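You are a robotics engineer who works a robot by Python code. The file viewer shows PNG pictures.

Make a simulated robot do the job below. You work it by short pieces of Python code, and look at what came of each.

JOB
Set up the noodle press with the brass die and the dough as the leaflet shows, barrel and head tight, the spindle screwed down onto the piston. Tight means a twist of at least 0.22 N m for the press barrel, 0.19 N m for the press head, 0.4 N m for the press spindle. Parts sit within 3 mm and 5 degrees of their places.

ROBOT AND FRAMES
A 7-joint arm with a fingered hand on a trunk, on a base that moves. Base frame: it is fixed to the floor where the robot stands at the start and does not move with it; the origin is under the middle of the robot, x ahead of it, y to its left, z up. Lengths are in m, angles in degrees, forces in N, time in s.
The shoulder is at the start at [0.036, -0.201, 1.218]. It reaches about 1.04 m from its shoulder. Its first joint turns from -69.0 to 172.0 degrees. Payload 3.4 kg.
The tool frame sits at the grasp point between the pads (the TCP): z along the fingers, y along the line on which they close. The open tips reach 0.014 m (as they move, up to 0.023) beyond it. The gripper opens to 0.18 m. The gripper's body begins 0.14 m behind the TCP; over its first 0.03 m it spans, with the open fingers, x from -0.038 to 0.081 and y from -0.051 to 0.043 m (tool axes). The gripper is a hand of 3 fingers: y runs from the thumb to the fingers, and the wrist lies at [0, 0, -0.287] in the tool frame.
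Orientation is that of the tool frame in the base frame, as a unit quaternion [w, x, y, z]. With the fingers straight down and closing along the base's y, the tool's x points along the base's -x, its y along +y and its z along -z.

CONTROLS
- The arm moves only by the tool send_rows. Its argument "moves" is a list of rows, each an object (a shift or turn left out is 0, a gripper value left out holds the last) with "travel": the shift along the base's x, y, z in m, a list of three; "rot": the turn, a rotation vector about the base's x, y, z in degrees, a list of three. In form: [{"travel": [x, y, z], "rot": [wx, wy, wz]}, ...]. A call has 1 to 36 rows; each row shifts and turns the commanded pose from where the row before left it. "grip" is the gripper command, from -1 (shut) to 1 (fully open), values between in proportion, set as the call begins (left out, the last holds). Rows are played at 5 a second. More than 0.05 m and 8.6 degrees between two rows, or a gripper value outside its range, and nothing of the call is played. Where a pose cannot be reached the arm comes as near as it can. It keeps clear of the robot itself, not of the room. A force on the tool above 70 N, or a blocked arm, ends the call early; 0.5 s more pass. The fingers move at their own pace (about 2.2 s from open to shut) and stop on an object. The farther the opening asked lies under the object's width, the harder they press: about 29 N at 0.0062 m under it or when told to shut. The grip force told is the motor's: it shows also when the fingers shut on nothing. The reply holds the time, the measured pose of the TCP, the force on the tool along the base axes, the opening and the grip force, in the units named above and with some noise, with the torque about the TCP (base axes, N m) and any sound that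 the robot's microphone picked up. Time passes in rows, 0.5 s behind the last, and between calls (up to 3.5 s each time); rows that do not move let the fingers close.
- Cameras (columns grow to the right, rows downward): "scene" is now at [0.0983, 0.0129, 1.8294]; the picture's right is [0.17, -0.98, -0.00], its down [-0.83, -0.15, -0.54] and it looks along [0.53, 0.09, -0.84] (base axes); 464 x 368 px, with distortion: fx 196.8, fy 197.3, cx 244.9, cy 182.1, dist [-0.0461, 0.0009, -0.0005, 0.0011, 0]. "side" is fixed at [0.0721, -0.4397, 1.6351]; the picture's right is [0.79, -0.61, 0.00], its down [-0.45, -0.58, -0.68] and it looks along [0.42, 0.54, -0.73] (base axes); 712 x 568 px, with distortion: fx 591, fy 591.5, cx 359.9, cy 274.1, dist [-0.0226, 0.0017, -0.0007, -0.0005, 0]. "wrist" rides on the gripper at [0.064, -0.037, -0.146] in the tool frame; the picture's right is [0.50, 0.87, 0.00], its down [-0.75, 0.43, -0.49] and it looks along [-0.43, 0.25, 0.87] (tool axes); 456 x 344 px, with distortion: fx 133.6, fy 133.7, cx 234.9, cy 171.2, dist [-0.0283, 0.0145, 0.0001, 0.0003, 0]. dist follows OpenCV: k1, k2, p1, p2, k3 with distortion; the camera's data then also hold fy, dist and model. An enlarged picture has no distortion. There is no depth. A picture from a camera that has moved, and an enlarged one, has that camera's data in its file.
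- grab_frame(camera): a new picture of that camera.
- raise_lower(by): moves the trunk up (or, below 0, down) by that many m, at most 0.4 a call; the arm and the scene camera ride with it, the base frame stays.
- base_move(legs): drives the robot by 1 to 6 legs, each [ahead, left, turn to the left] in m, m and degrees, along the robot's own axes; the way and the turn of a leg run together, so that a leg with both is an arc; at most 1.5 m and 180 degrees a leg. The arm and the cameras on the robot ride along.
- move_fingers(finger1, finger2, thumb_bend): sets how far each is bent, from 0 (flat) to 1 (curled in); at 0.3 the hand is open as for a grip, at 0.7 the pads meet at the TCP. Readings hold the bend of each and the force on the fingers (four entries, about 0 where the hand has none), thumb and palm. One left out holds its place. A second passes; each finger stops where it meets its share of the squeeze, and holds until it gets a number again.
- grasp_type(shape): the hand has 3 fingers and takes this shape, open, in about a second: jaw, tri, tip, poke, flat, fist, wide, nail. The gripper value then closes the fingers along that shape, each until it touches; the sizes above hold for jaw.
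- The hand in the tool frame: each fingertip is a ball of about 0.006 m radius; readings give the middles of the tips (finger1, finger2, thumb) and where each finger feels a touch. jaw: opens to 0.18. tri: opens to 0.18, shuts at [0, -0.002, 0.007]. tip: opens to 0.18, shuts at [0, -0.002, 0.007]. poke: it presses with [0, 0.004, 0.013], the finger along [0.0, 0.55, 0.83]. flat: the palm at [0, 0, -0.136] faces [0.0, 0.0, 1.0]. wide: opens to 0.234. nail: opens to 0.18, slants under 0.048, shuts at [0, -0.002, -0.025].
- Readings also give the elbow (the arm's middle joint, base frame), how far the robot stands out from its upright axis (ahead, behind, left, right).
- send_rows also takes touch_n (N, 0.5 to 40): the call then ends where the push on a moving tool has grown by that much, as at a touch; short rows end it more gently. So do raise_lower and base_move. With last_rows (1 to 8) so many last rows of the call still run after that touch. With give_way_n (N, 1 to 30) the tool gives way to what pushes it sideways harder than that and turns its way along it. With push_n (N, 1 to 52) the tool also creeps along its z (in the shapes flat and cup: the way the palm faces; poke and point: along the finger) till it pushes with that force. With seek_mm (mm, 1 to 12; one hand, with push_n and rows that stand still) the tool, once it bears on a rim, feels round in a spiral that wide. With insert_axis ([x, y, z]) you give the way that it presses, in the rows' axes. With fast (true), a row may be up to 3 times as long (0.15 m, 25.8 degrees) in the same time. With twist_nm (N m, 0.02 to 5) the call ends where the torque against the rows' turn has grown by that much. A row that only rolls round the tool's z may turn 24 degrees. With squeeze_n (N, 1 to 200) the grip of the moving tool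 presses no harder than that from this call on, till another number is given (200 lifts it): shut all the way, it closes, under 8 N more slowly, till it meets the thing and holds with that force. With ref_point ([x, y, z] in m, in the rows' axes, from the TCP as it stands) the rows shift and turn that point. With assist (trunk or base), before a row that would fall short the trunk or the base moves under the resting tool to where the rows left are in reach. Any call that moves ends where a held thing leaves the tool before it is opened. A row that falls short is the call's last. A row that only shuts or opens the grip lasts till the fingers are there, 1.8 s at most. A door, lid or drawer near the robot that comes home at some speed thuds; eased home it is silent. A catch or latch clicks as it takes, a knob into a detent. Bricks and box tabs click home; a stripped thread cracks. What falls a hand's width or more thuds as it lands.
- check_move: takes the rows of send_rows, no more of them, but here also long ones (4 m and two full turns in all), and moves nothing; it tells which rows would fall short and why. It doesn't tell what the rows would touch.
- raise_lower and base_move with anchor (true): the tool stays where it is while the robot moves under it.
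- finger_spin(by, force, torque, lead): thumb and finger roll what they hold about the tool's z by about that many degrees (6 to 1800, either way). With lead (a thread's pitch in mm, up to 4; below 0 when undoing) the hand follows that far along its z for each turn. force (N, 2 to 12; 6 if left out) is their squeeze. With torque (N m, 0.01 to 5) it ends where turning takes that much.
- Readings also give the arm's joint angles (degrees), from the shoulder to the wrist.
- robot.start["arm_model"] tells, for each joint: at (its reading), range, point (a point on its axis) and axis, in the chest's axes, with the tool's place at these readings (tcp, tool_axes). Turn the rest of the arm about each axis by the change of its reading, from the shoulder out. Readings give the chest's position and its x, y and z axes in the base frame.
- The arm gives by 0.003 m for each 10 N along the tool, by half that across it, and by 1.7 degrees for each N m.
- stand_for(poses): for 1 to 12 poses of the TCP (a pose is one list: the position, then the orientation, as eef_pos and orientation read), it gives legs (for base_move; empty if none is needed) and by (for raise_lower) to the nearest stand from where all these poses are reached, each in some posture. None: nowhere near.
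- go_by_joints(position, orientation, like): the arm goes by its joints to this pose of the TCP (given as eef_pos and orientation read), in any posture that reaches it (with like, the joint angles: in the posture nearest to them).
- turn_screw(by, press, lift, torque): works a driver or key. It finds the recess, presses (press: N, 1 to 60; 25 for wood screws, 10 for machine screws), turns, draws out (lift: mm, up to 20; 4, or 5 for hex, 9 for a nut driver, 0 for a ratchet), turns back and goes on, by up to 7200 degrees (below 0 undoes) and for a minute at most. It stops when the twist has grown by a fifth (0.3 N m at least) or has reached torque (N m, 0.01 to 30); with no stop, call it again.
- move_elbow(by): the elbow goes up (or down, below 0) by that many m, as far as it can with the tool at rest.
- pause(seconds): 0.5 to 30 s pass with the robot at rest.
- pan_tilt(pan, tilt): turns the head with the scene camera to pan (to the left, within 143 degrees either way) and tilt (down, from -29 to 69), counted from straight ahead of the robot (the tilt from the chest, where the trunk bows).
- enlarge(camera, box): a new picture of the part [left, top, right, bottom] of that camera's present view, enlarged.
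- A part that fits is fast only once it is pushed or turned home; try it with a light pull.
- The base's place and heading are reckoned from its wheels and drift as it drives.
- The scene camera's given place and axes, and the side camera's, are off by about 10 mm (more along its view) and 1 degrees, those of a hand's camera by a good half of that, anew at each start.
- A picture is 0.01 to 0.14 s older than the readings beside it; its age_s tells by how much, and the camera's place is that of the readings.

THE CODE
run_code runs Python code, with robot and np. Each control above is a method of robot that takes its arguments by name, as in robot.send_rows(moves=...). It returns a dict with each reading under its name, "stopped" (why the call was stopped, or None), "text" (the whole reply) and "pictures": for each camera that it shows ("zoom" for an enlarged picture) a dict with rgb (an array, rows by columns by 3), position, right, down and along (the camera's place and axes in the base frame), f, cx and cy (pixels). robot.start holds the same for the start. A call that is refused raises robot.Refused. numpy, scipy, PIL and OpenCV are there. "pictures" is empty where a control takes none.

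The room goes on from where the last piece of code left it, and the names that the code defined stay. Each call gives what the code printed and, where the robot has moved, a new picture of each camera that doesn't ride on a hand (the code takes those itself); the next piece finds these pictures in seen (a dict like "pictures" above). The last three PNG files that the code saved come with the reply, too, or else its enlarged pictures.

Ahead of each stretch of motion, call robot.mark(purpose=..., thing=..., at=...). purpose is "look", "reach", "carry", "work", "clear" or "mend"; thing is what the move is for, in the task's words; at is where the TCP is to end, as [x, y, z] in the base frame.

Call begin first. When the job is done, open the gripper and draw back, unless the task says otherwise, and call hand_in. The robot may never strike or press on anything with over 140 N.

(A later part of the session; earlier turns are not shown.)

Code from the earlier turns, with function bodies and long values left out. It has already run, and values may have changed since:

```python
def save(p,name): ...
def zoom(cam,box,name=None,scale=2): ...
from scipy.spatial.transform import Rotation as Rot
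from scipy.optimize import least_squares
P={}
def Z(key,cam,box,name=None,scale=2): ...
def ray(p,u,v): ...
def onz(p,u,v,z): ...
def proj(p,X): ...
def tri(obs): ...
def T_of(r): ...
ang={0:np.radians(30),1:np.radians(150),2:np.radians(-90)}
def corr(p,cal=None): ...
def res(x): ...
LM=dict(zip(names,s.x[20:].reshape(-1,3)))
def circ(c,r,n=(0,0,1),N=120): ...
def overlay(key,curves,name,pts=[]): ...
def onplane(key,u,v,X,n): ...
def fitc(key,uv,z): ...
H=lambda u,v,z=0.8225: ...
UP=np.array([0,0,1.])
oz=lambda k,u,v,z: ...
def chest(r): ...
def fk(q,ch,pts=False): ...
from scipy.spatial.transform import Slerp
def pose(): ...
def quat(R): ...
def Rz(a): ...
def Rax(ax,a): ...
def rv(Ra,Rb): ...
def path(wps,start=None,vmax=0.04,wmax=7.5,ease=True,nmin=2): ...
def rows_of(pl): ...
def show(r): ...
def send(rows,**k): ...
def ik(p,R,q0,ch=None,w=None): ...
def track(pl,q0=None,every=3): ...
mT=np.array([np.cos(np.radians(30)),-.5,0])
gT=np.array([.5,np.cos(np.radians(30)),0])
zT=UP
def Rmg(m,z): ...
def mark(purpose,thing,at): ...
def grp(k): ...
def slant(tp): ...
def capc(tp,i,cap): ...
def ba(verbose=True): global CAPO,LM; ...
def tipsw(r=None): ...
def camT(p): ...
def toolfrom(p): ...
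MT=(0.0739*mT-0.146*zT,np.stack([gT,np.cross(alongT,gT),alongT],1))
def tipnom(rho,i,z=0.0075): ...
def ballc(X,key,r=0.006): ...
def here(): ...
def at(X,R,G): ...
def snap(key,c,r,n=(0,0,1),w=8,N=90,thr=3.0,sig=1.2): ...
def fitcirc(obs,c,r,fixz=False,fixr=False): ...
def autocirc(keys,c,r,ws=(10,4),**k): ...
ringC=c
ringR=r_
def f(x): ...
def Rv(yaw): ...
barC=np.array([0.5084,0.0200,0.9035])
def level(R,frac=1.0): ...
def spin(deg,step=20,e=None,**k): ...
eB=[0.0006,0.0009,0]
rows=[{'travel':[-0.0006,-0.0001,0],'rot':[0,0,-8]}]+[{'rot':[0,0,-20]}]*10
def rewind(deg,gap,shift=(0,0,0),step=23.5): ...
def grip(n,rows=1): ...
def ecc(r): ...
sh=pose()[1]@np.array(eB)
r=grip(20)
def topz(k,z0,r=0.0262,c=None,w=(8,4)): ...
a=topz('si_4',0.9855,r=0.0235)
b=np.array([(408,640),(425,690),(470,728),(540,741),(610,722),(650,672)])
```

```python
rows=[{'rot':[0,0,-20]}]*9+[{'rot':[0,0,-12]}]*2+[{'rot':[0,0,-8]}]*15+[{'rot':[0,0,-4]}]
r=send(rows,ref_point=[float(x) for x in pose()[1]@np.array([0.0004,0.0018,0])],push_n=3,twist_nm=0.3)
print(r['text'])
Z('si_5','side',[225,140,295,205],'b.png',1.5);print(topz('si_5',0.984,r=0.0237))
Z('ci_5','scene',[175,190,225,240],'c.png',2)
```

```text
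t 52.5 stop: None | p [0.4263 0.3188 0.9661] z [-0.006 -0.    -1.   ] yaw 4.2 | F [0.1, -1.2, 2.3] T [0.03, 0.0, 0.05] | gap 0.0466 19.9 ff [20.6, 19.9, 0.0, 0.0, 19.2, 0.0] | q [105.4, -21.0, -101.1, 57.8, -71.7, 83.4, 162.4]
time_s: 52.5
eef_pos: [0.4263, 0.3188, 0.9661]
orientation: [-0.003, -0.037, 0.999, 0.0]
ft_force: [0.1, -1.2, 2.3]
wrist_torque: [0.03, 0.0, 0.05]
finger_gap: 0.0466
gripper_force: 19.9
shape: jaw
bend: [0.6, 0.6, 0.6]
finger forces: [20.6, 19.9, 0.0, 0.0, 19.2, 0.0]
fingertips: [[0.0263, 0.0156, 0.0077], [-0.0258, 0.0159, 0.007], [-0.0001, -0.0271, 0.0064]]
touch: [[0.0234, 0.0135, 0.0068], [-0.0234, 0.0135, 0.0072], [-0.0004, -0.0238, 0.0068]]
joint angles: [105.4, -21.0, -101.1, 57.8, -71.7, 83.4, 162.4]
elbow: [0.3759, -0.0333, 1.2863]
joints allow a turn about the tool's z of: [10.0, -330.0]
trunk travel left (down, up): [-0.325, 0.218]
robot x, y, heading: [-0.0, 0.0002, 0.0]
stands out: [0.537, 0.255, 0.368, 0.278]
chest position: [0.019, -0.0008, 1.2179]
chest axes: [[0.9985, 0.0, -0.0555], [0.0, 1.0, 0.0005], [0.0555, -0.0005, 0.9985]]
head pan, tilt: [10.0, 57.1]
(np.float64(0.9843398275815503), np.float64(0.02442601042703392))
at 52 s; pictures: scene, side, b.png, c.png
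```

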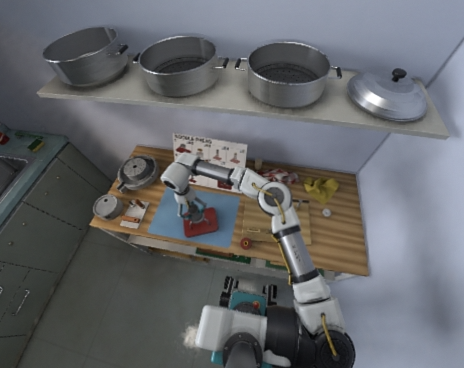

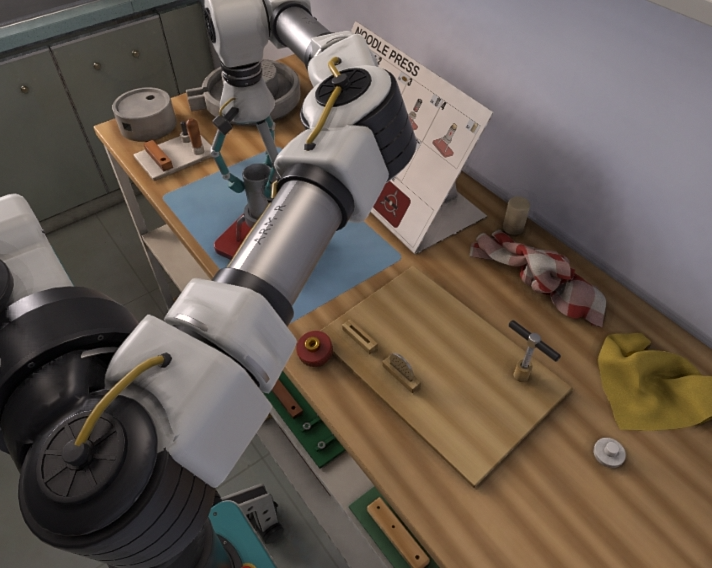

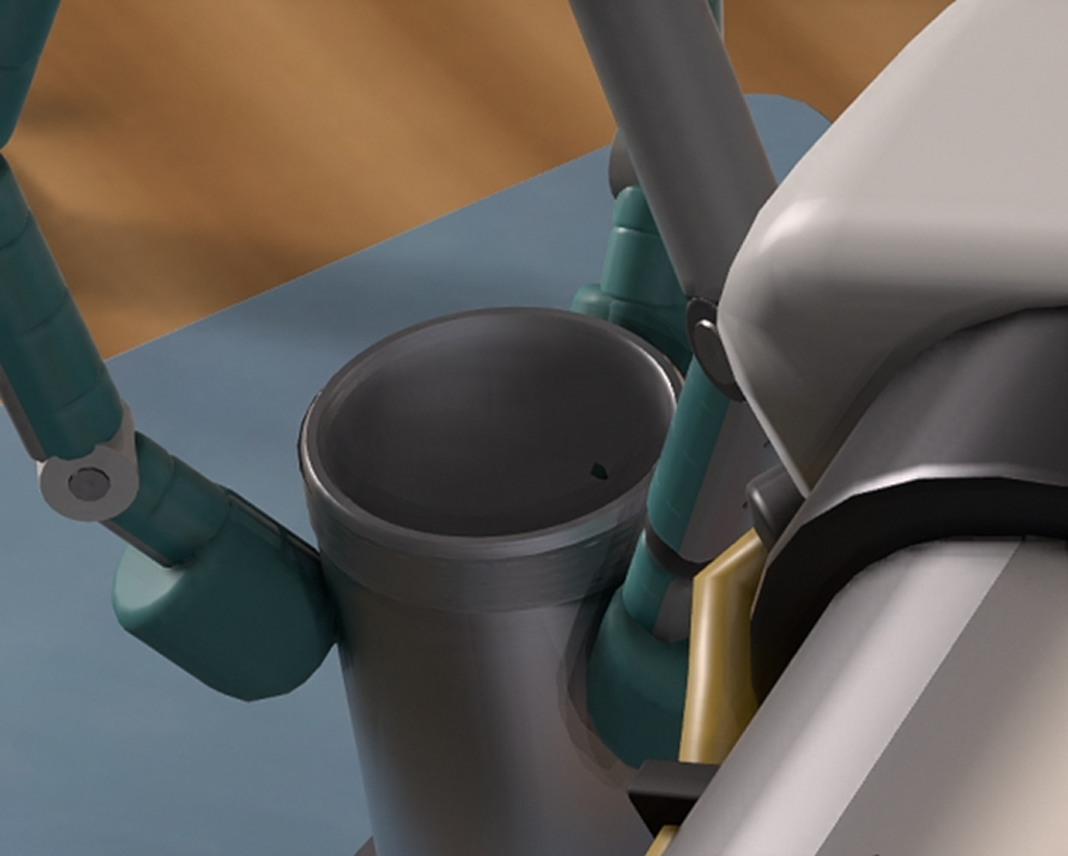

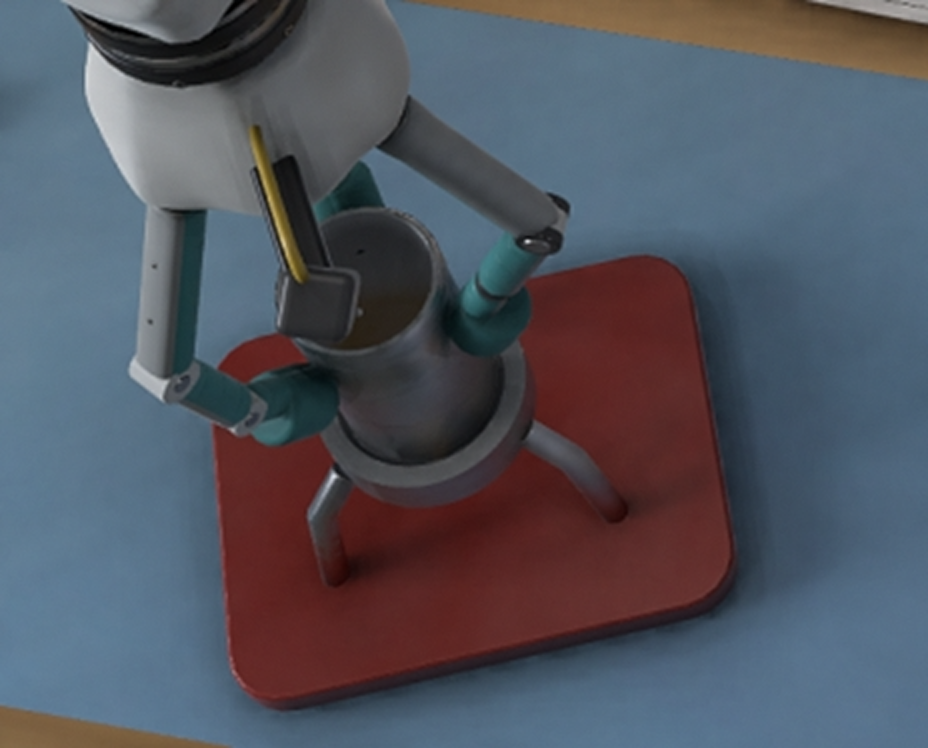

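```python
mark('work','press barrel',[ringC[0],ringC[1],0.966])
rewind(320,0.068,shift=[0.0,0.0012,0])
r=grip(20);e=ecc(r);print(e)
rows=[{'rot':[0,0,-6]}]*36
r=send(rows,ref_point=[float(x) for x in pose()[1]@(e*0.8)],push_n=3,twist_nm=0.3)
print(r['text'])
Z('si_6','side',[225,140,295,205],'b.png',1.5);print(topz('si_6',0.983,r=0.0237))
Z('ci_6','scene',[175,190,225,240],'c.png',2)
```

```text
t 57.0 stop: None | p [0.4259 0.3204 0.9649] z [ 0.001  0.004 -1.   ] yaw -35.9 | F [-0.5, 1.0, -0.4] T [-0.01, -0.04, 0.03] | gap 0.0676 0.1 ff [0.0, 0.0, 0.0, 0.0, 0.0, 0.0] | q [98.2, -20.6, -90.8, 57.5, -84.6, 90.1, -156.1]
t 58.5 stop: None | p [0.4254 0.32   0.9634] z [-0.     0.006 -1.   ] yaw -35.9 | F [-1.7, -2.2, 0.7] T [0.04, 0.01, -0.05] | gap 0.0473 19.9 ff [18.1, 18.5, 0.1, 0.1, 21.7, 0.0] | q [98.1, -20.6, -90.8, 57.7, -84.7, 90.1, -155.8]
[[0.0248, 0.0149, 0.0065], [-0.0245, 0.0156, 0.0066], [0.0, -0.0285, 0.0058]]
[-0.0001  0.0003  0.    ]
t 62.5 stop: stopped in row 17: the torque grew by the amount asked; the commanded pose is now the measured one | p [0.4256 0.3201 0.9635] z [ 0.004 -0.003 -1.   ] yaw -128.8 | F [-0.2, 1.7, 0.9] T [0.01, -0.01, 0.24] | gap 0.0472 19.8 ff [19.9, 20.8, 0.1, 0.0, 22.5, 0.0] | q [99.4, -20.9, -92.8, 57.5, -82.6, 89.0, -62.9]
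time_s: 62.5
eef_pos: [0.4256, 0.3201, 0.9635]
orientation: [0.002, 0.902, 0.432, 0.001]
ft_force: [-0.2, 1.7, 0.9]
wrist_torque: [0.01, -0.01, 0.24]
finger_gap: 0.0472
gripper_force: 19.8
shape: jaw
bend: [0.6, 0.6, 0.59]
finger forces: [19.9, 20.8, 0.1, 0.0, 22.5, 0.0]
fingertips: [[0.0261, 0.0129, 0.0067], [-0.0247, 0.0167, 0.0061], [-0.0001, -0.0285, 0.0078]]
touch: [[0.0224, 0.0123, 0.0077], [-0.0222, 0.0139, 0.0062], [0.0001, -0.0263, 0.007]]
joint angles: [99.4, -20.9, -92.8, 57.5, -82.6, 89.0, -62.9]
elbow: [0.3817, -0.0324, 1.257]
joints allow a turn about the tool's z of: [240.0, -110.0]
trunk travel left (down, up): [-0.325, 0.218]
robot x, y, heading: [-0.0, 0.0002, 0.0]
stands out: [0.534, 0.255, 0.42, 0.277]
chest position: [0.0186, -0.0006, 1.2184]
chest axes: [[0.9984, 0.0, -0.0558], [0.0, 1.0, -0.0001], [0.0558, 0.0001, 0.9984]]
head pan, tilt: [10.0, 57.1]
stopped in row 17: the torque grew by the amount asked; the commanded pose is now the measured one
(np.float64(0.9830450250116393), np.float64(0.02389340682888609))
at 62 s; pictures: scene, side, b.png, c.png
```

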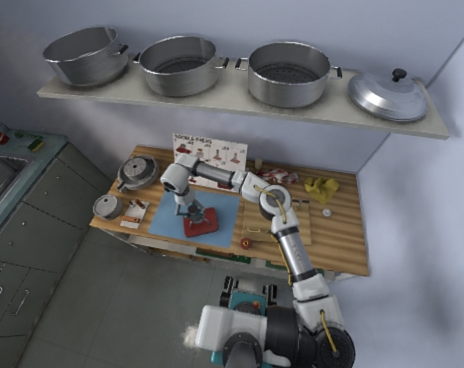

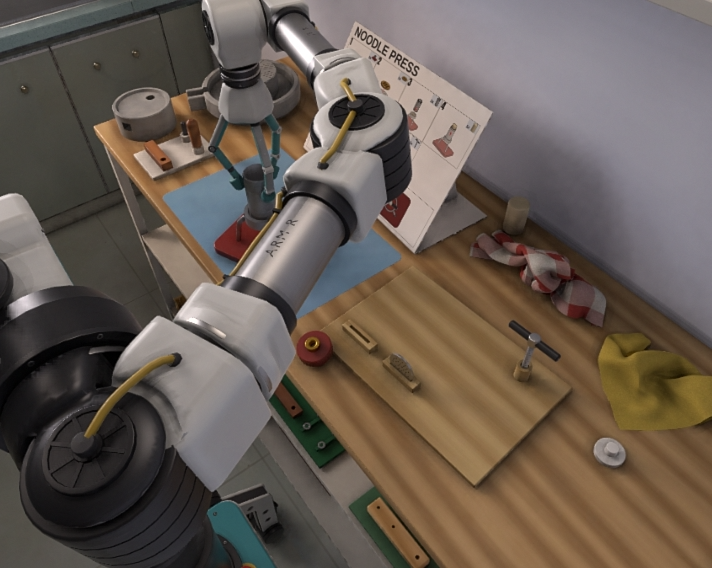

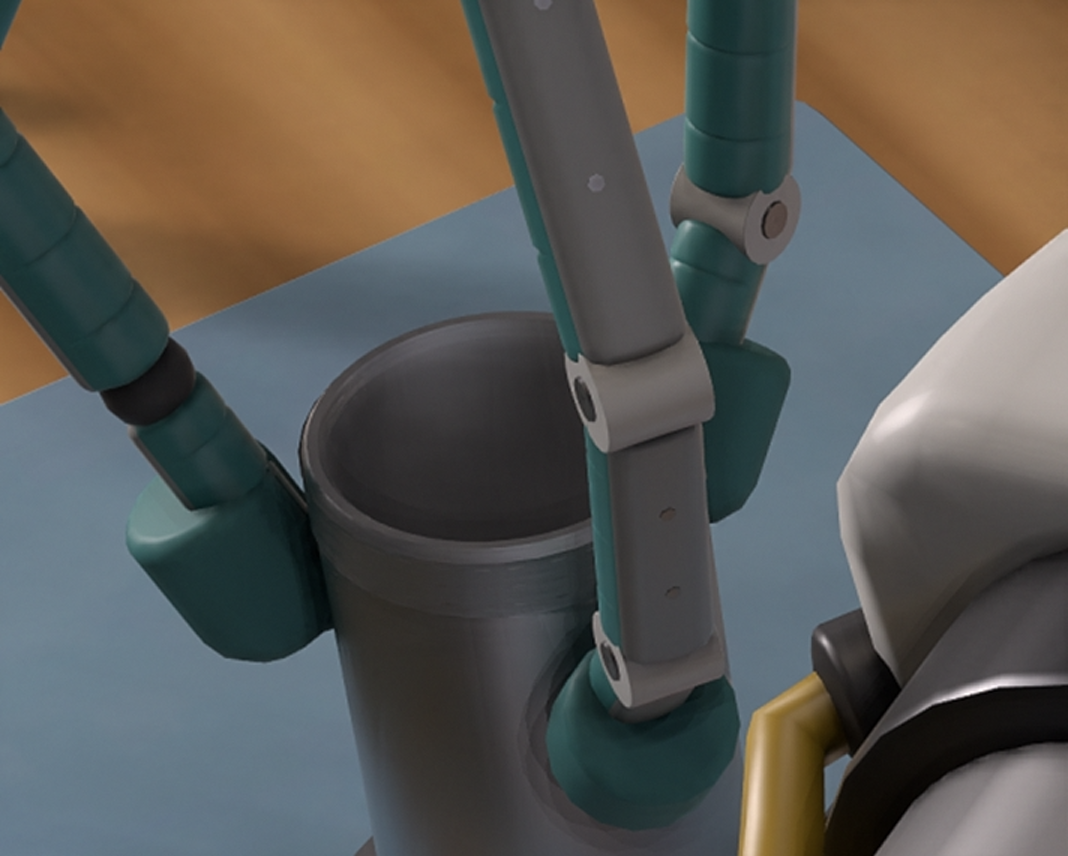

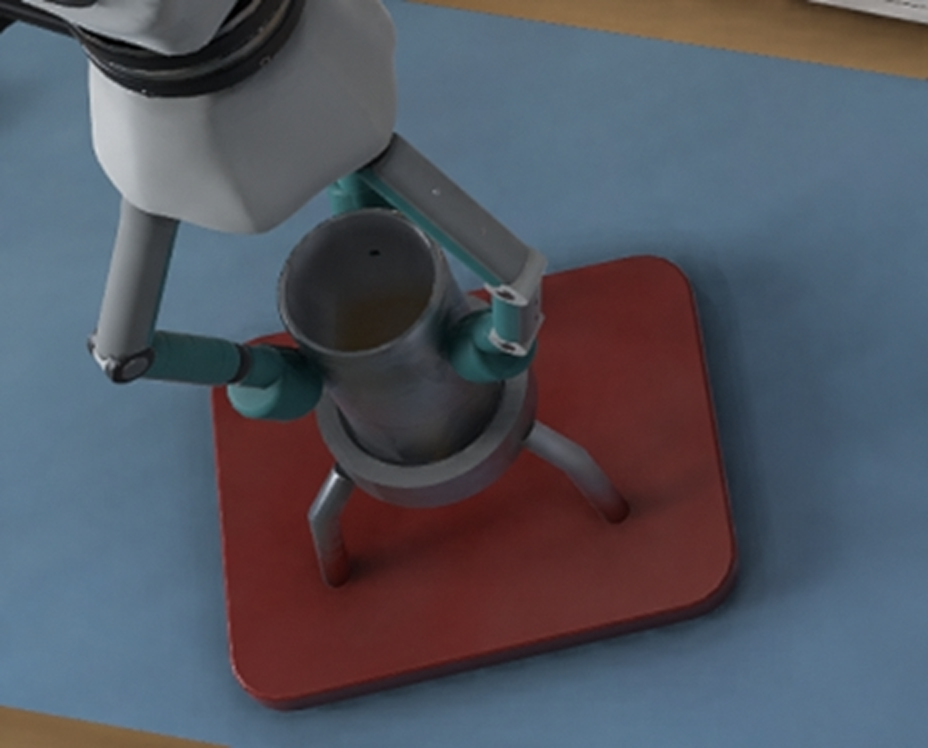

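```python
r=send([{'rot':[0,0,-1.5]}]*8,twist_nm=0.09)
print(r['fingertips'],[l for l in r['text'].split('\n') if 'sound' in l or 'heard' in l])
```

```text
t 63.4 stop: stopped in row 3: the torque grew by the amount asked; the commanded pose is now the measured one | p [0.4258 0.3202 0.9635] z [ 0.001 -0.002 -1.   ] yaw -129.3 | F [0.4, 1.5, 0.4] T [0.02, 0.0, 0.33] | gap 0.0472 20.0 ff [19.5, 21.3, 0.0, 0.1, 22.0, 0.0] | q [99.4, -20.9, -92.8, 57.4, -82.5, 89.0, -62.7]
[[0.0255, 0.0135, 0.0063], [-0.0253, 0.0155, 0.0073], [-0.0001, -0.0285, 0.0078]] []
at 63 s; pictures: scene, side
```

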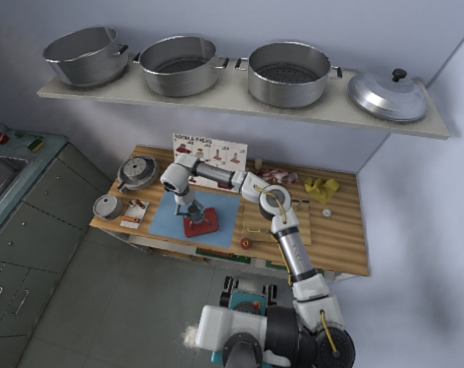

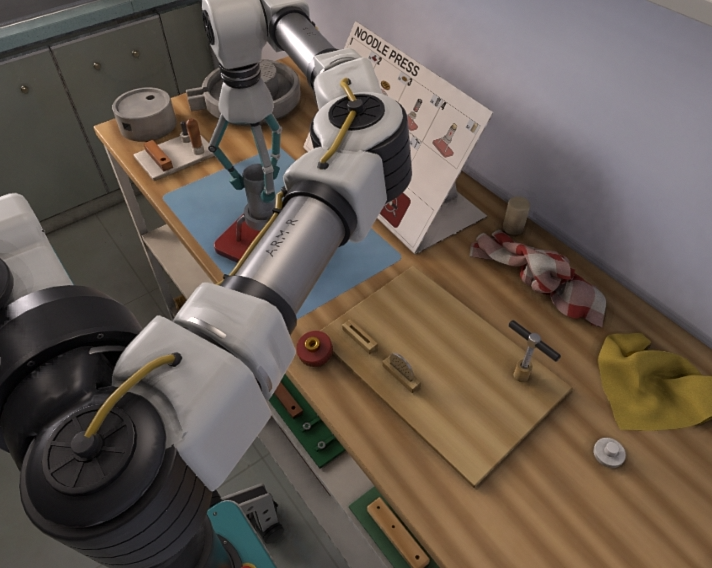

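```python
Z('sj_1','side',[440,170,610,330],'a.png',1.5)
Z('cj_1','scene',[240,150,305,200],'b.png',2.3)
Z('sj_2','side',[490,190,545,240],'c.png',1.3)
```

```text
at 63 s; pictures: a.png, b.png, c.png
```

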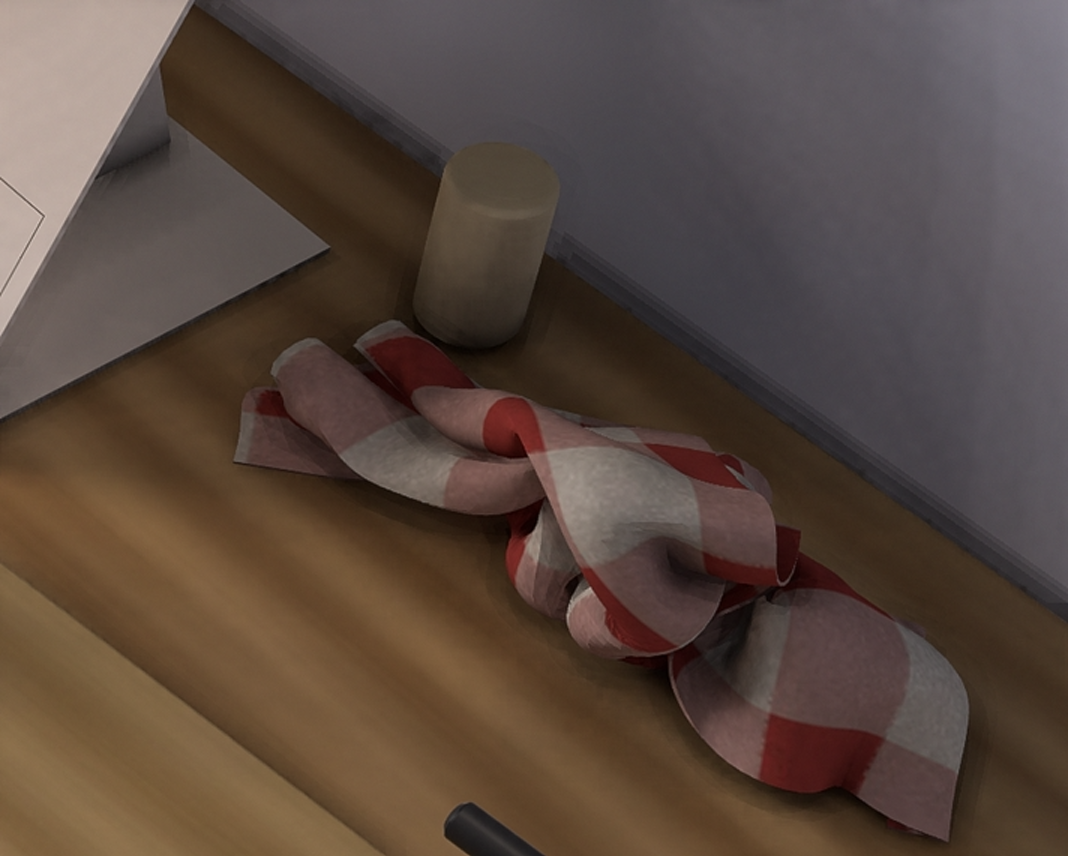

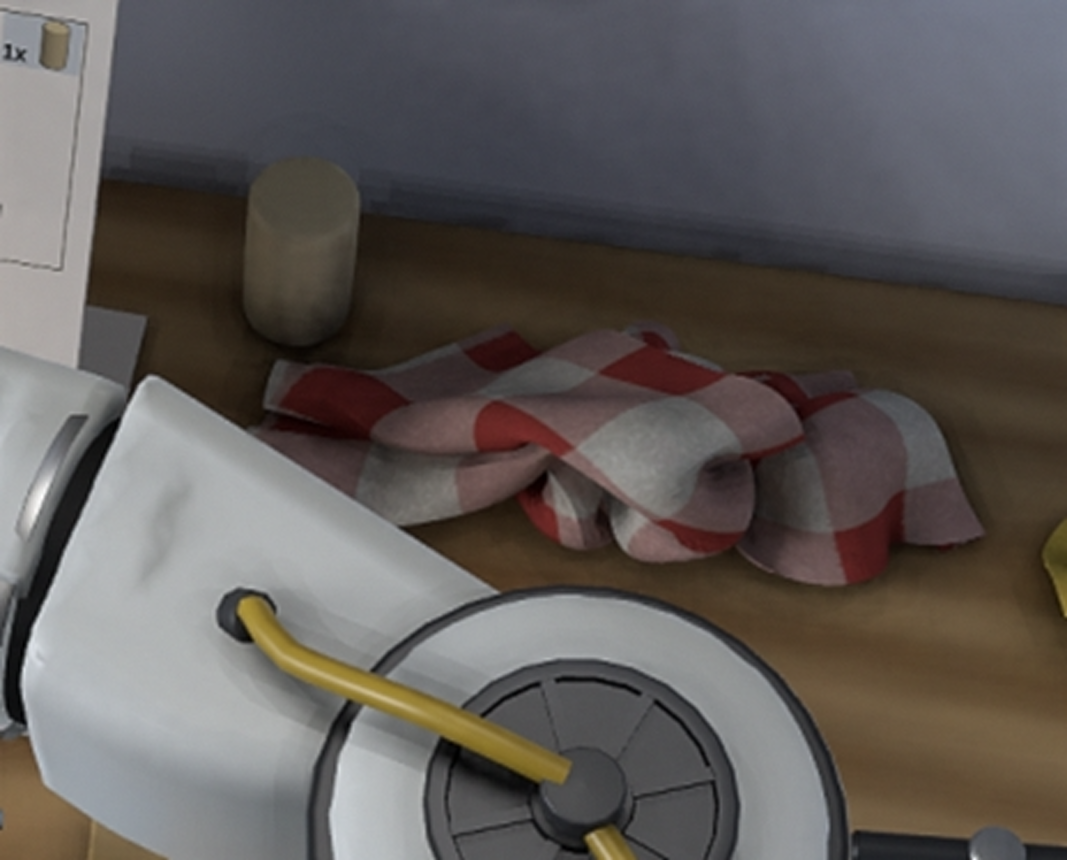

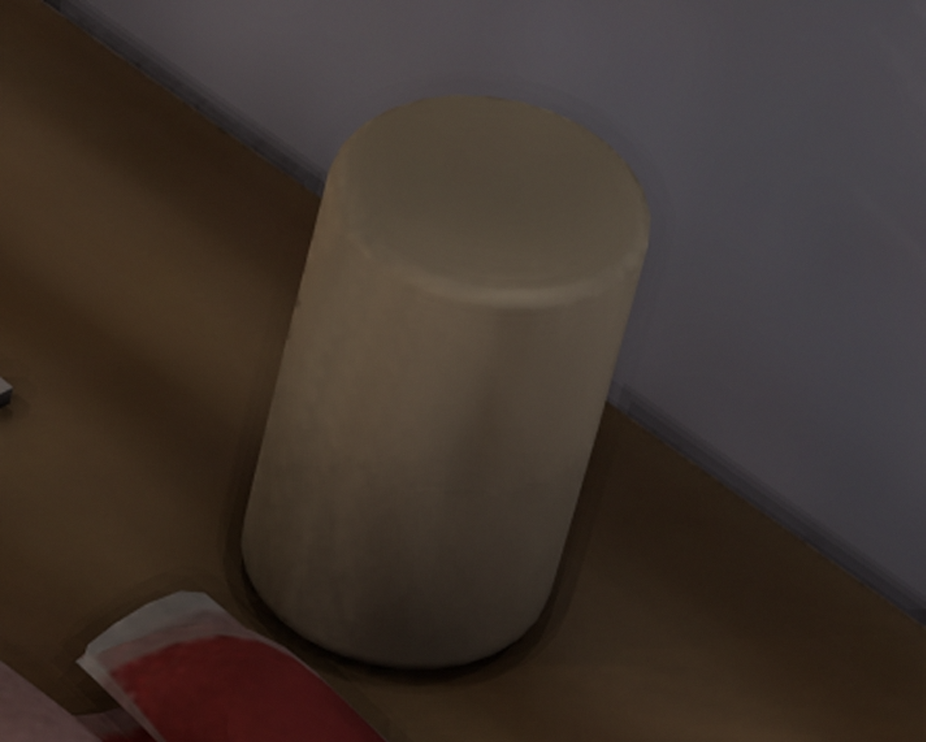

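```python
C=lambda k,u,v:(corr(P[k]),u,v)
for a,b in [((445,503),(458,514)),((486,450),(475,448)),((541,452),(560,455)),((356,346),(265,408)),((698,483),(740,452))]:
    print(tri([C('sj_1',*a),C('cj_1',*b)]))
dt={'sj_2':np.array([(326,190),(380,115),(470,96),(580,125),(650,225),(520,305),(400,280)]),'cj_1':np.array([(247,205),(305,157),(360,205)])}
db={'sj_2':np.array([(243,545),(270,610),(410,668),(510,645),(553,585)]),'cj_1':np.array([(244,300),(295,346),(350,305)])}
ct,rt,e=fitcirc(dt,np.array([.846,.063,.867]),.0215);print(ct,rt,e)
cb,rb,e=fitcirc(db,np.array([.846,.063,.803]),.0215);print(cb,rb,e)
dC=np.array([0.846,0.063,0.868])
def Rtilt(th,ph):
    a=np.array([np.cos(np.radians(ph)),np.sin(np.radians(ph)),0]);th=np.radians(th)
    return Rmg(-np.cos(th)*a-np.sin(th)*UP,np.sin(th)*a-np.cos(th)*UP)
Gd=0.015*mT+0.0075*zT
Rd=Rtilt(42,25)
gp=dC-0.012*UP
h=here()
sl=Slerp([0,1],Rot.from_matrix([h[1],Rd]))
pre=at(gp-0.035*Rd[:,2]+0.03*UP,Rd,Gd)
wps=[(h[0]+[0,0,0.045],h[1]),(np.array([0.52,0.17,1.03]),sl(0.35).as_matrix()),(np.array([0.68,0.03,0.99]),sl(0.8).as_matrix()),pre]
pl=path(wps,start=h,vmax=0.04,wmax=7.5);print(len(pl));q=track(pl,every=4)
print(robot.check_move(moves=rows_of(pl+[at(gp,Rd,Gd)]))['text'])
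```

```text
(array([ 0.7489, -0.0107,  0.8191]), [0.0009, 0.0009])
(array([ 0.7635, -0.0129,  0.8396]), [0.0006, 0.0006])
(array([ 0.7455, -0.0427,  0.8729]), [0.0015, 0.0015])
(array([0.7863, 0.0667, 0.8148]), [0.0003, 0.0003])
(array([ 0.7346, -0.1021,  0.9119]), [0.0052, 0.0052])
[0.8459 0.0628 0.8673] 0.021097367485469358 0.08883377664698974
[0.8458 0.0622 0.8023] 0.020749041960117308 0.014596732063601112
22
0 [ 99. -21. -93.  56. -83.  89. -64.] elbow [ 0.38 -0.03  1.25] wrist [0.43 0.32 1.25]  
4 [106. -19. -91.  60. -83.  94. -76.] elbow [ 0.38 -0.05  1.3 ] wrist [0.42 0.31 1.31]  
8 [ 109.   -2.  -94.   79.  -91.   91. -102.] elbow [ 0.4  -0.16  1.32] wrist [0.44 0.2  1.3 ]  
12 [ 109.   14.  -98.   92. -102.   81. -130.] elbow [ 0.4  -0.26  1.32] wrist [0.46 0.09 1.27]  
16 [ 106.   25. -102.   92. -111.   63. -164.] elbow [ 0.39 -0.33  1.29] wrist [ 0.51 -0.    1.22]  
20 [  95.   18. -102.   63. -103.   43. -209.] elbow [ 0.41 -0.29  1.22] wrist [ 0.64 -0.03  1.15] LIM 
21 [  93.   16. -101.   57. -100.   41. -216.] elbow [ 0.41 -0.28  1.21] wrist [ 0.66 -0.03  1.14] LIM 
would fall short: row 18, 19, 20, 21, 22 (row 18: joint 7 at its end (1 is at the shoulder); short by 0.017 m and 3.0 degrees; another posture of the arm reaches the last pose; with assist the robot looks for a place from which the rows are in reach)
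fingertips at the last pose, as now bent (base frame): [[0.835, 0.085, 0.857], [0.875, 0.076, 0.887], [0.856, 0.04, 0.857]]
at 63 s; pictures: scene, side
```

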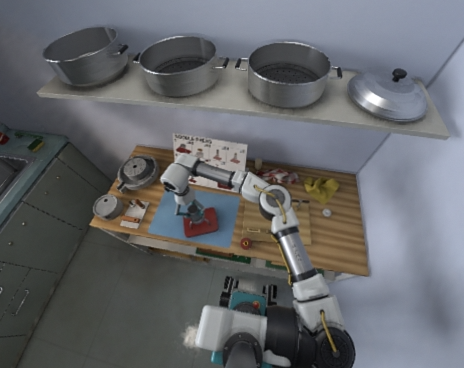

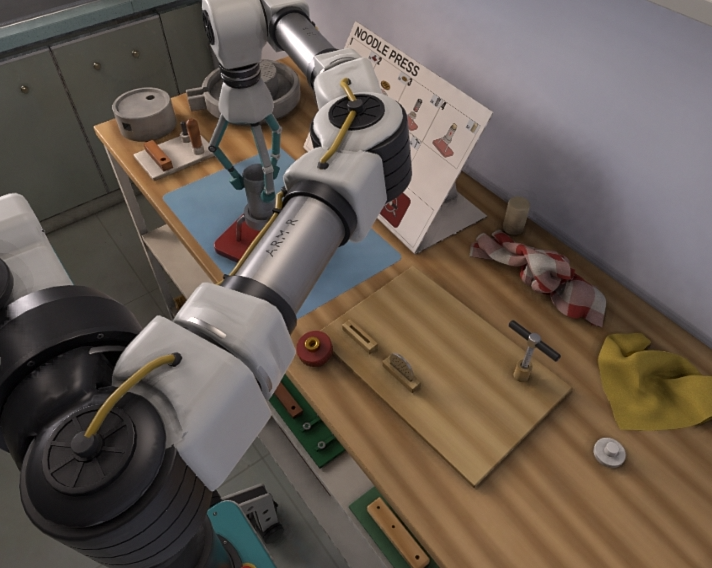

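```python
dC=np.array([0.8459,0.0626,0.868])
th,ph_=48,25
Rd=Rtilt(th,ph_);gp=dC-0.012*UP
tax=np.array([np.sin(np.radians(ph_)),-np.cos(np.radians(ph_)),0])
RR=lambda yaw,t_: Rax(tax,t_)@Rv(yaw)
print(rv(RR(55,th),Rd))
h=here();st=((h[0]+pose()[0])/2,Rv(-129.3))
pre=at(gp-0.03*Rd[:,2]+0.025*UP,Rd,Gd)
wps=[(st[0]+[0,0,0.045],RR(-152,0)),(np.array([0.50,0.17,1.03]),RR(-222,9)),(np.array([0.66,0.025,0.99]),RR(-283,33)),pre]
pl=path(wps,start=st,vmax=0.04,wmax=7.8);print(len(pl));q=track(pl,every=4)
rows=[{}]+rows_of(pl)
c=robot.check_move(moves=rows+rows_of([pre,at(gp,Rd,Gd)]))['text'];print(c)
# clearance of hand points to the leaflet's edge
HP=np.array([MT[0]]+[[r_*np.cos(a),r_*np.sin(a),z_] for a in ang.values() for r_,z_ in[(0.04,0.007),(0.065,-0.023),(0.071,-0.074),(0.04,-0.15)]]+[[0,0,-0.287]])
LE=np.array([LM['lBR']+(LM['lTR']-LM['lBR'])*s_+np.array([0,y_,0]) for s_ in np.linspace(0,1,30) for y_ in np.linspace(0,.4,30)])
def clear(pl): return min(np.linalg.norm((p+HP@R.T)[:,None]-LE[None],axis=2).min() for p,R in pl)
print('leaflet clearance',clear(pl),clear([at(gp,Rd,Gd)]))
```

```text
[ 40.4111  18.844  -40.1478]
34
0 [ 99. -21. -93.  57. -82.  89. -63.] elbow [ 0.38 -0.03  1.25] wrist [0.43 0.32 1.25]  
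4 [103. -21. -91.  56. -80.  92. -40.] elbow [ 0.38 -0.03  1.28] wrist [0.43 0.32 1.3 ]  
8 [105. -11. -91.  69. -80.  88.  -6.] elbow [ 0.4 -0.1  1.3] wrist [0.43 0.26 1.31]  
12 [107.   3. -92.  80. -82.  85.  23.] elbow [ 0.41 -0.19  1.31] wrist [0.45 0.17 1.31]  
16 [106.  19. -93.  91. -89.  76.  47.] elbow [ 0.4  -0.29  1.3 ] wrist [0.48 0.06 1.3 ]  
20 [ 102.   30.  -95.   94. -100.   65.   70.] elbow [ 0.38 -0.37  1.27] wrist [ 0.51 -0.04  1.25]  
24 [  96.   30.  -93.   87. -107.   57.   94.] elbow [ 0.38 -0.37  1.23] wrist [ 0.55 -0.06  1.21]  
28 [  89.   27.  -89.   77. -111.   49.  119.] elbow [ 0.39 -0.35  1.19] wrist [ 0.6  -0.06  1.16]  
32 [  83.   21.  -85.   65. -119.   43.  145.] elbow [ 0.4  -0.31  1.16] wrist [ 0.63 -0.04  1.11]  
33 [  83.   20.  -85.   64. -120.   43.  148.] elbow [ 0.4  -0.3   1.15] wrist [ 0.64 -0.04  1.11]  
every row is in reach
fingertips at the last pose, as now bent (base frame): [[0.835, 0.085, 0.856], [0.872, 0.075, 0.889], [0.856, 0.04, 0.856]]
leaflet clearance 0.04851385743493337 0.06595469638297942
at 63 s; pictures: scene, side
```

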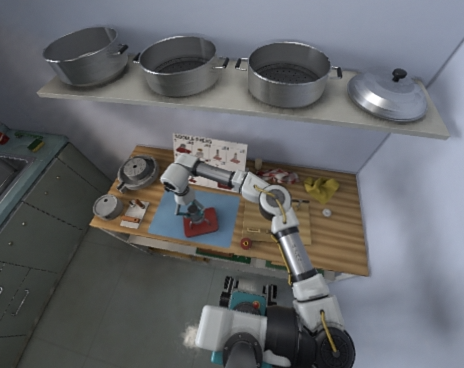

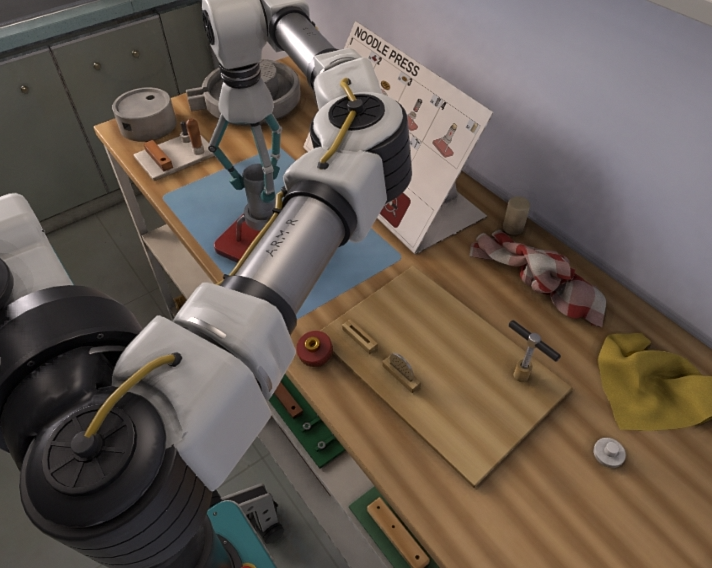

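```python
th,ph_=46,35
Rd=Rtilt(th,ph_)@Rz(120);m2=Rz(240)@mT;g2=Rz(240)@gT
Gd=0.015*m2+0.0075*zT
sl=Slerp([0,1],Rot.from_matrix([st[1],Rd]))
pre=at(gp-0.03*Rd[:,2]+0.022*UP,Rd,Gd)
wps=[(st[0]+[0,0,0.05],sl(0.03).as_matrix()),(np.array([0.52,0.14,1.025]),sl(0.35).as_matrix()),(np.array([0.69,0.0,0.98]),sl(0.8).as_matrix()),pre]
pl=path(wps,start=st,vmax=0.036,wmax=7);print(len(pl));q=track(pl,every=4)
rows=[{}]+rows_of(pl)
c=robot.check_move(moves=rows+rows_of([pre,at(gp,Rd,Gd)]))['text'];print(c)
print('leaflet clearance',clear(pl),clear([at(gp,Rd,Gd)]))
pp,R_=at(gp,Rd,Gd);print(pp+HP@R_.T)
```

```text
23
0 [ 99. -21. -93.  57. -82.  89. -63.] elbow [ 0.38 -0.03  1.25] wrist [0.43 0.32 1.25]  
4 [104. -15. -90.  65. -83.  89. -61.] elbow [ 0.39 -0.07  1.29] wrist [0.41 0.29 1.3 ]  
8 [105.   9. -90.  88. -89.  83. -65.] elbow [ 0.41 -0.23  1.3 ] wrist [0.44 0.13 1.3 ]  
12 [102.  27. -91.  96. -98.  72. -77.] elbow [ 0.39 -0.35  1.27] wrist [ 0.48 -0.01  1.27]  
16 [  94.   36.  -91.   90. -104.   56.  -93.] elbow [ 0.37 -0.4   1.23] wrist [ 0.55 -0.1   1.21]  
20 [  86.   26.  -89.   67. -102.   42. -110.] elbow [ 0.39 -0.34  1.18] wrist [ 0.64 -0.08  1.14]  
22 [  83.   20.  -88.   57.  -99.   38. -117.] elbow [ 0.4  -0.3   1.16] wrist [ 0.66 -0.07  1.11]  
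every row is in reach
fingertips at the last pose, as now bent (base frame): [[0.871, 0.081, 0.888], [0.86, 0.042, 0.857], [0.832, 0.084, 0.857]]
leaflet clearance 0.06750216120108364 0.05097187078539658
[[ 0.7483  0.0724  1.    ]
 [ 0.8769  0.0843  0.8959]
 [ 0.8735  0.0819  0.9347]
 [ 0.8468  0.0632  0.9745]
 [ 0.7844  0.0195  1.005 ]
 [ 0.8626  0.032   0.8528]
 [ 0.8503 -0.0031  0.8646]
 [ 0.8215 -0.0296  0.8979]
 [ 0.7701 -0.0328  0.9618]
 [ 0.8229  0.0888  0.8528]
 [ 0.7857  0.0892  0.8646]
 [ 0.7509  0.0712  0.8979]
 [ 0.7304  0.024   0.9618]
 [ 0.6809 -0.0529  1.0714]]
at 63 s; pictures: scene, side
```

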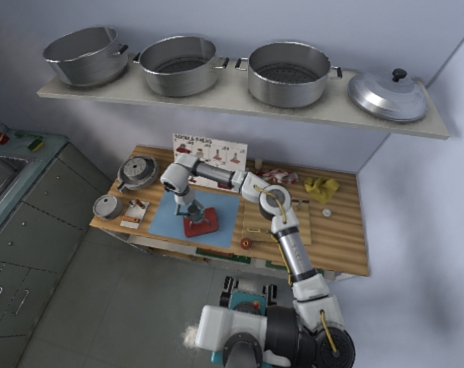

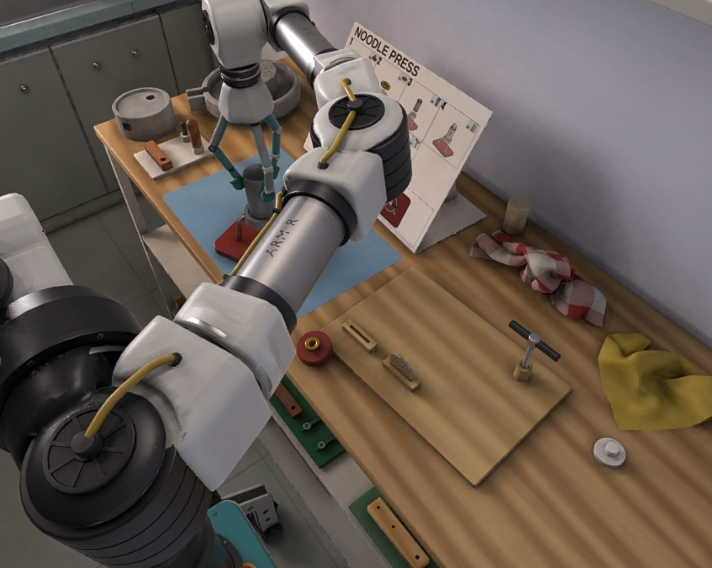

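```python
wps=[(st[0]+[0,0,0.05],sl(0.03).as_matrix()),(np.array([0.54,0.15,1.025]),sl(0.3).as_matrix()),(np.array([0.70,0.02,0.98]),sl(0.72).as_matrix()),pre]
pl=path(wps,start=st,vmax=0.036,wmax=7);print(len(pl),'leaflet clearance',clear(pl));q=track(pl,every=4)
rows=[{}]+rows_of(pl)
c=robot.check_move(moves=rows)['text']
if 'every row is in reach' in c and clear(pl)>0.045:
    mark('clear','press barrel',wps[0][0])
    r=send([{}],grip=0.069/0.09-1)
    mark('reach','dough',at(gp,Rd,Gd)[0])
    r=send(rows[1:]);print(r['elbow'],r['stands out'])
    Z('wk1','wrist',[165,85,305,215],'a.png',2.4)
    Z('sk_1','side',[450,130,580,260],'b.png',1.5)
    Z('ck_1','scene',[240,145,290,195],'c.png',2)
```

```text
22 leaflet clearance 0.06750216120108365
0 [ 99. -21. -93.  57. -82.  89. -63.] elbow [ 0.38 -0.03  1.25] wrist [0.43 0.32 1.25]  
4 [104. -16. -90.  64. -83.  90. -62.] elbow [ 0.39 -0.06  1.29] wrist [0.42 0.29 1.3 ]  
8 [104.   6. -90.  82. -88.  84. -68.] elbow [ 0.41 -0.21  1.29] wrist [0.47 0.14 1.31]  
12 [101.  24. -91.  89. -96.  74. -81.] elbow [ 0.4  -0.33  1.27] wrist [0.52 0.01 1.28]  
16 [  94.   30.  -90.   82. -102.   58.  -96.] elbow [ 0.38 -0.37  1.22] wrist [ 0.58 -0.07  1.21]  
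20 [  84.   22.  -88.   61. -101.   40. -114.] elbow [ 0.4  -0.32  1.16] wrist [ 0.65 -0.07  1.12]  
21 [  83.   20.  -87.   57. -100.   38. -117.] elbow [ 0.4  -0.3   1.16] wrist [ 0.66 -0.07  1.11]  
t 64.5 stop: None | p [0.4257 0.3199 0.9635] z [ 0.002 -0.004 -1.   ] yaw -129.9 | F [0.3, 0.1, -0.2] T [0.01, 0.0, 0.01] | gap 0.0691 0.0 ff [0.1, 0.0, 0.1, 0.1, 0.0, 0.1] | q [99.4, -20.9, -92.8, 57.4, -82.5, 89.0, -62.1]
t 69.9 stop: None | p [0.8327 0.0542 0.916 ] z [ 0.589  0.412 -0.695] yaw -123.7 | F [0.3, -0.2, 0.0] T [0.03, -0.05, 0.01] | gap 0.0692 0.0 ff [0.0, 0.1, 0.0, 0.0, 0.1, 0.1] | q [83.6, 20.6, -87.5, 58.8, -101.4, 38.7, -113.8]
[0.4013, -0.306, 1.1597] [0.87, 0.255, 0.237, 0.384]
at 70 s; pictures: scene, side, a.png, b.png, c.png
```

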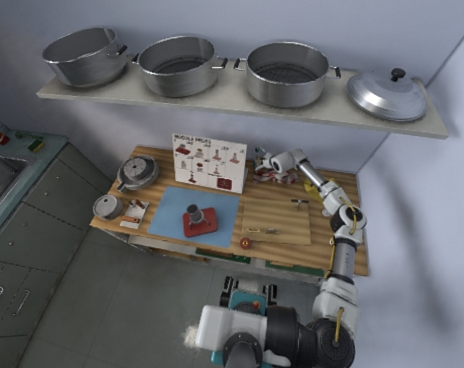

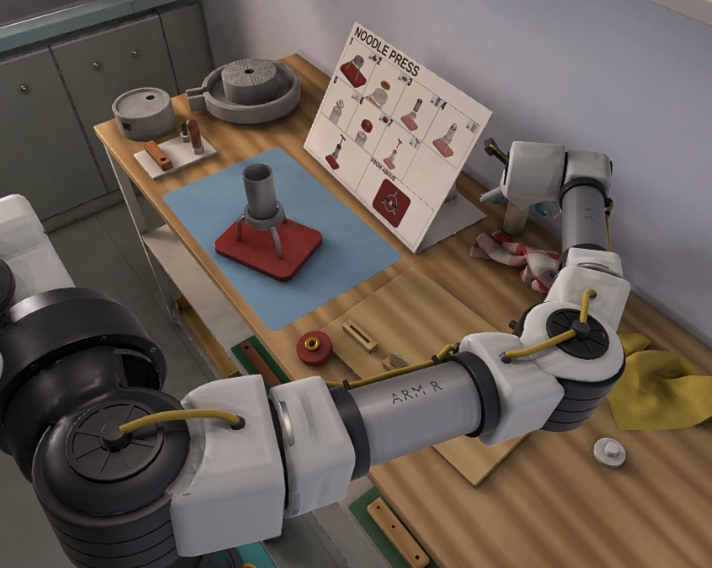

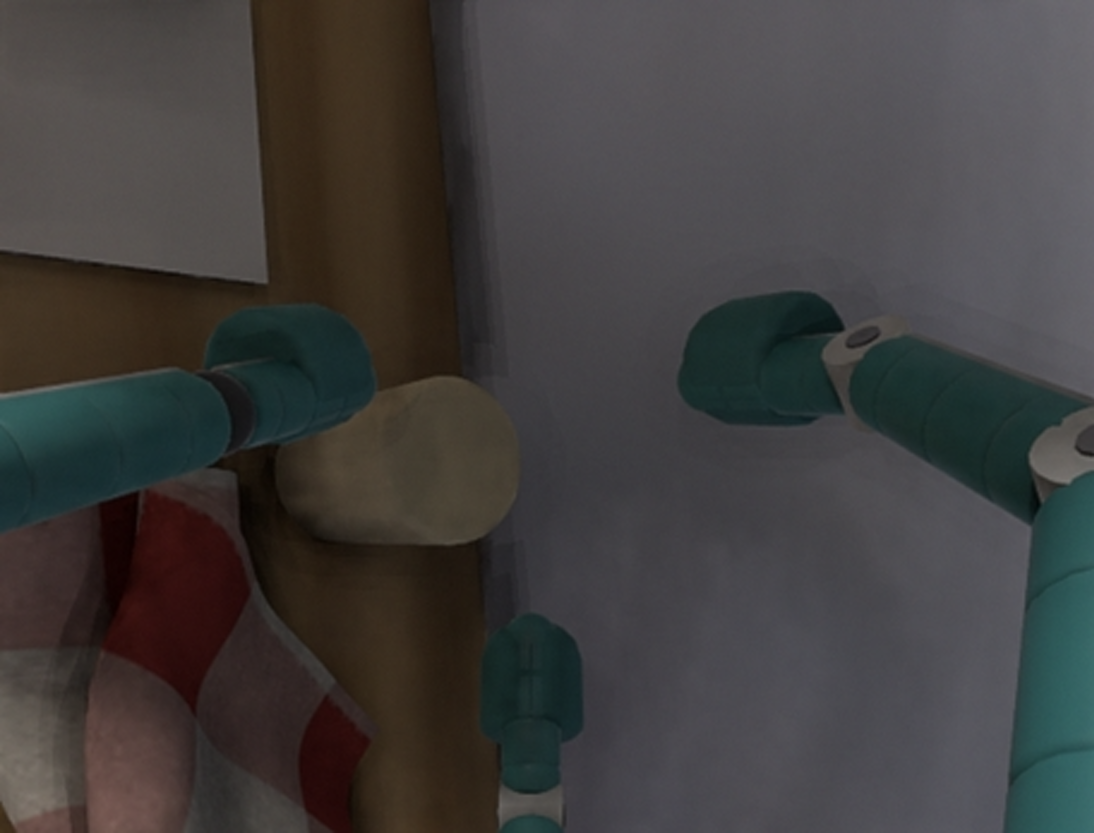

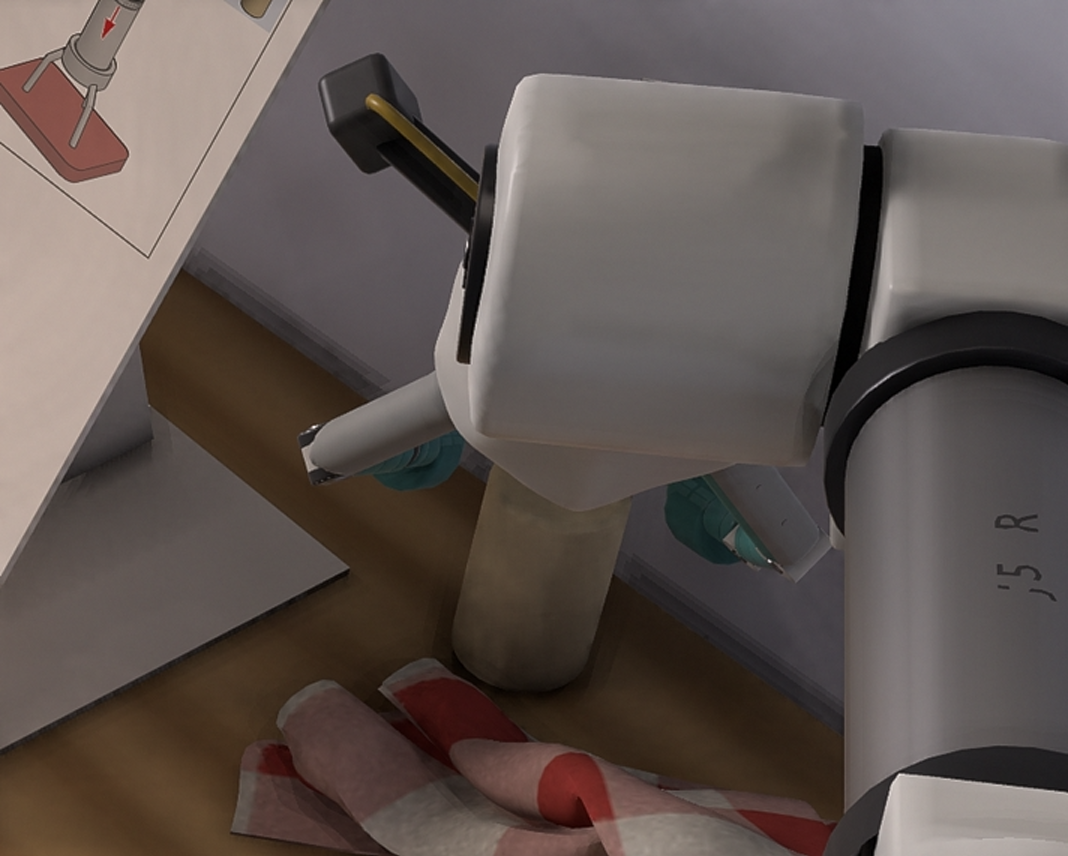

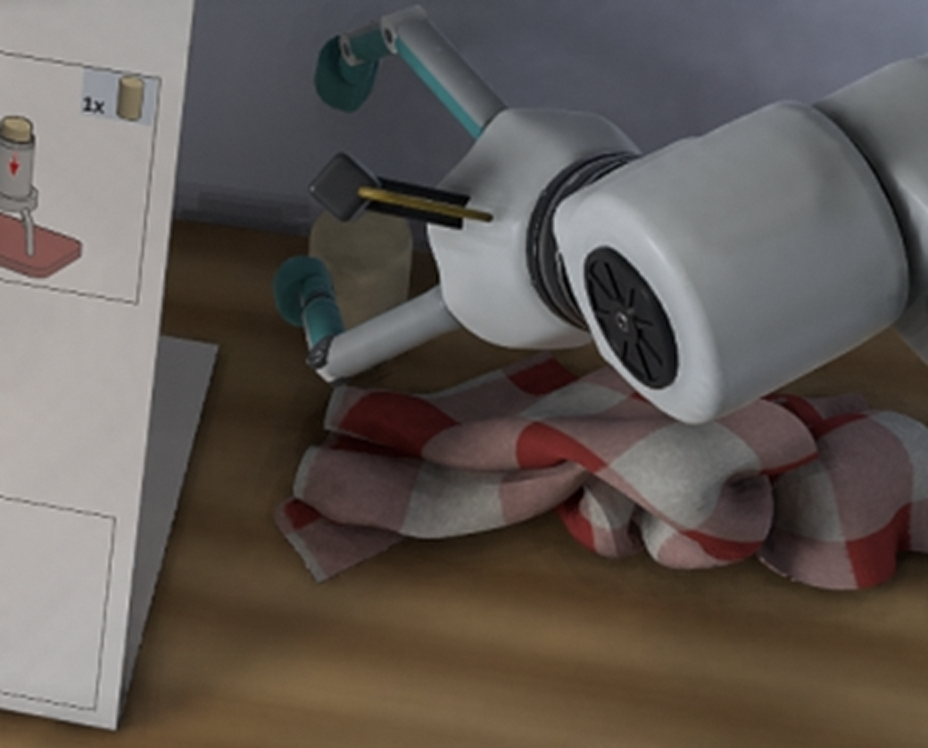

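```python
wt={'wk1':np.array([(440,376),(490,392),(519,450),(508,510),(460,544)])}
print(fitcirc(wt,np.array([.846,.063,.8665]),.0211,fixz=True,fixr=True),fitcirc({**wt,**dt},np.array([.846,.063,.8665]),.0211))
h=here();print(h[0],pose()[0],pre[0])
overlay('wk1',[circ([.8459,.0626,.8665],.0211),circ([.8459,.0626,.803],.0211)],'a.png',list(tipsw())+[LM['lbase']])
Z('sk_2','side',[222,150,302,240],None,1.5)
print(autocirc(['sk_2'],ringC,ringR,fixz=True),topz('sk_2',0.983,r=0.0237),topz('sk_2',0.982,r=0.0262))
overlay('sk_2',[circ(ringC,ringR),circ([*ringC[:2],.983],.0237)],'b.png')
print('wall',oz('wk1',430,10,.8),oz('wk1',490,620,.8))
```

```text
(array([0.8443, 0.0634, 0.8665]), 0.0211, 0.017687976327111776) (array([0.8464, 0.0632, 0.8668]), np.float64(0.021043951420126786), 0.17735446351922757)
[0.8327 0.0545 0.9133] [0.8327 0.0542 0.916 ] [0.8323 0.0531 0.9148]
(array([0.4253, 0.3206, 0.8964]), np.float64(0.03593208084363417), 0.04185594535308784) (np.float64(0.9831838816614062), np.float64(0.02378959281688968)) (np.float64(0.9817991555775419), np.float64(0.02646197778289979))
wall [0.8949 0.2127 0.8   ] [0.8964 0.0085 0.8   ]
at 70 s; pictures: a.png, b.png
```

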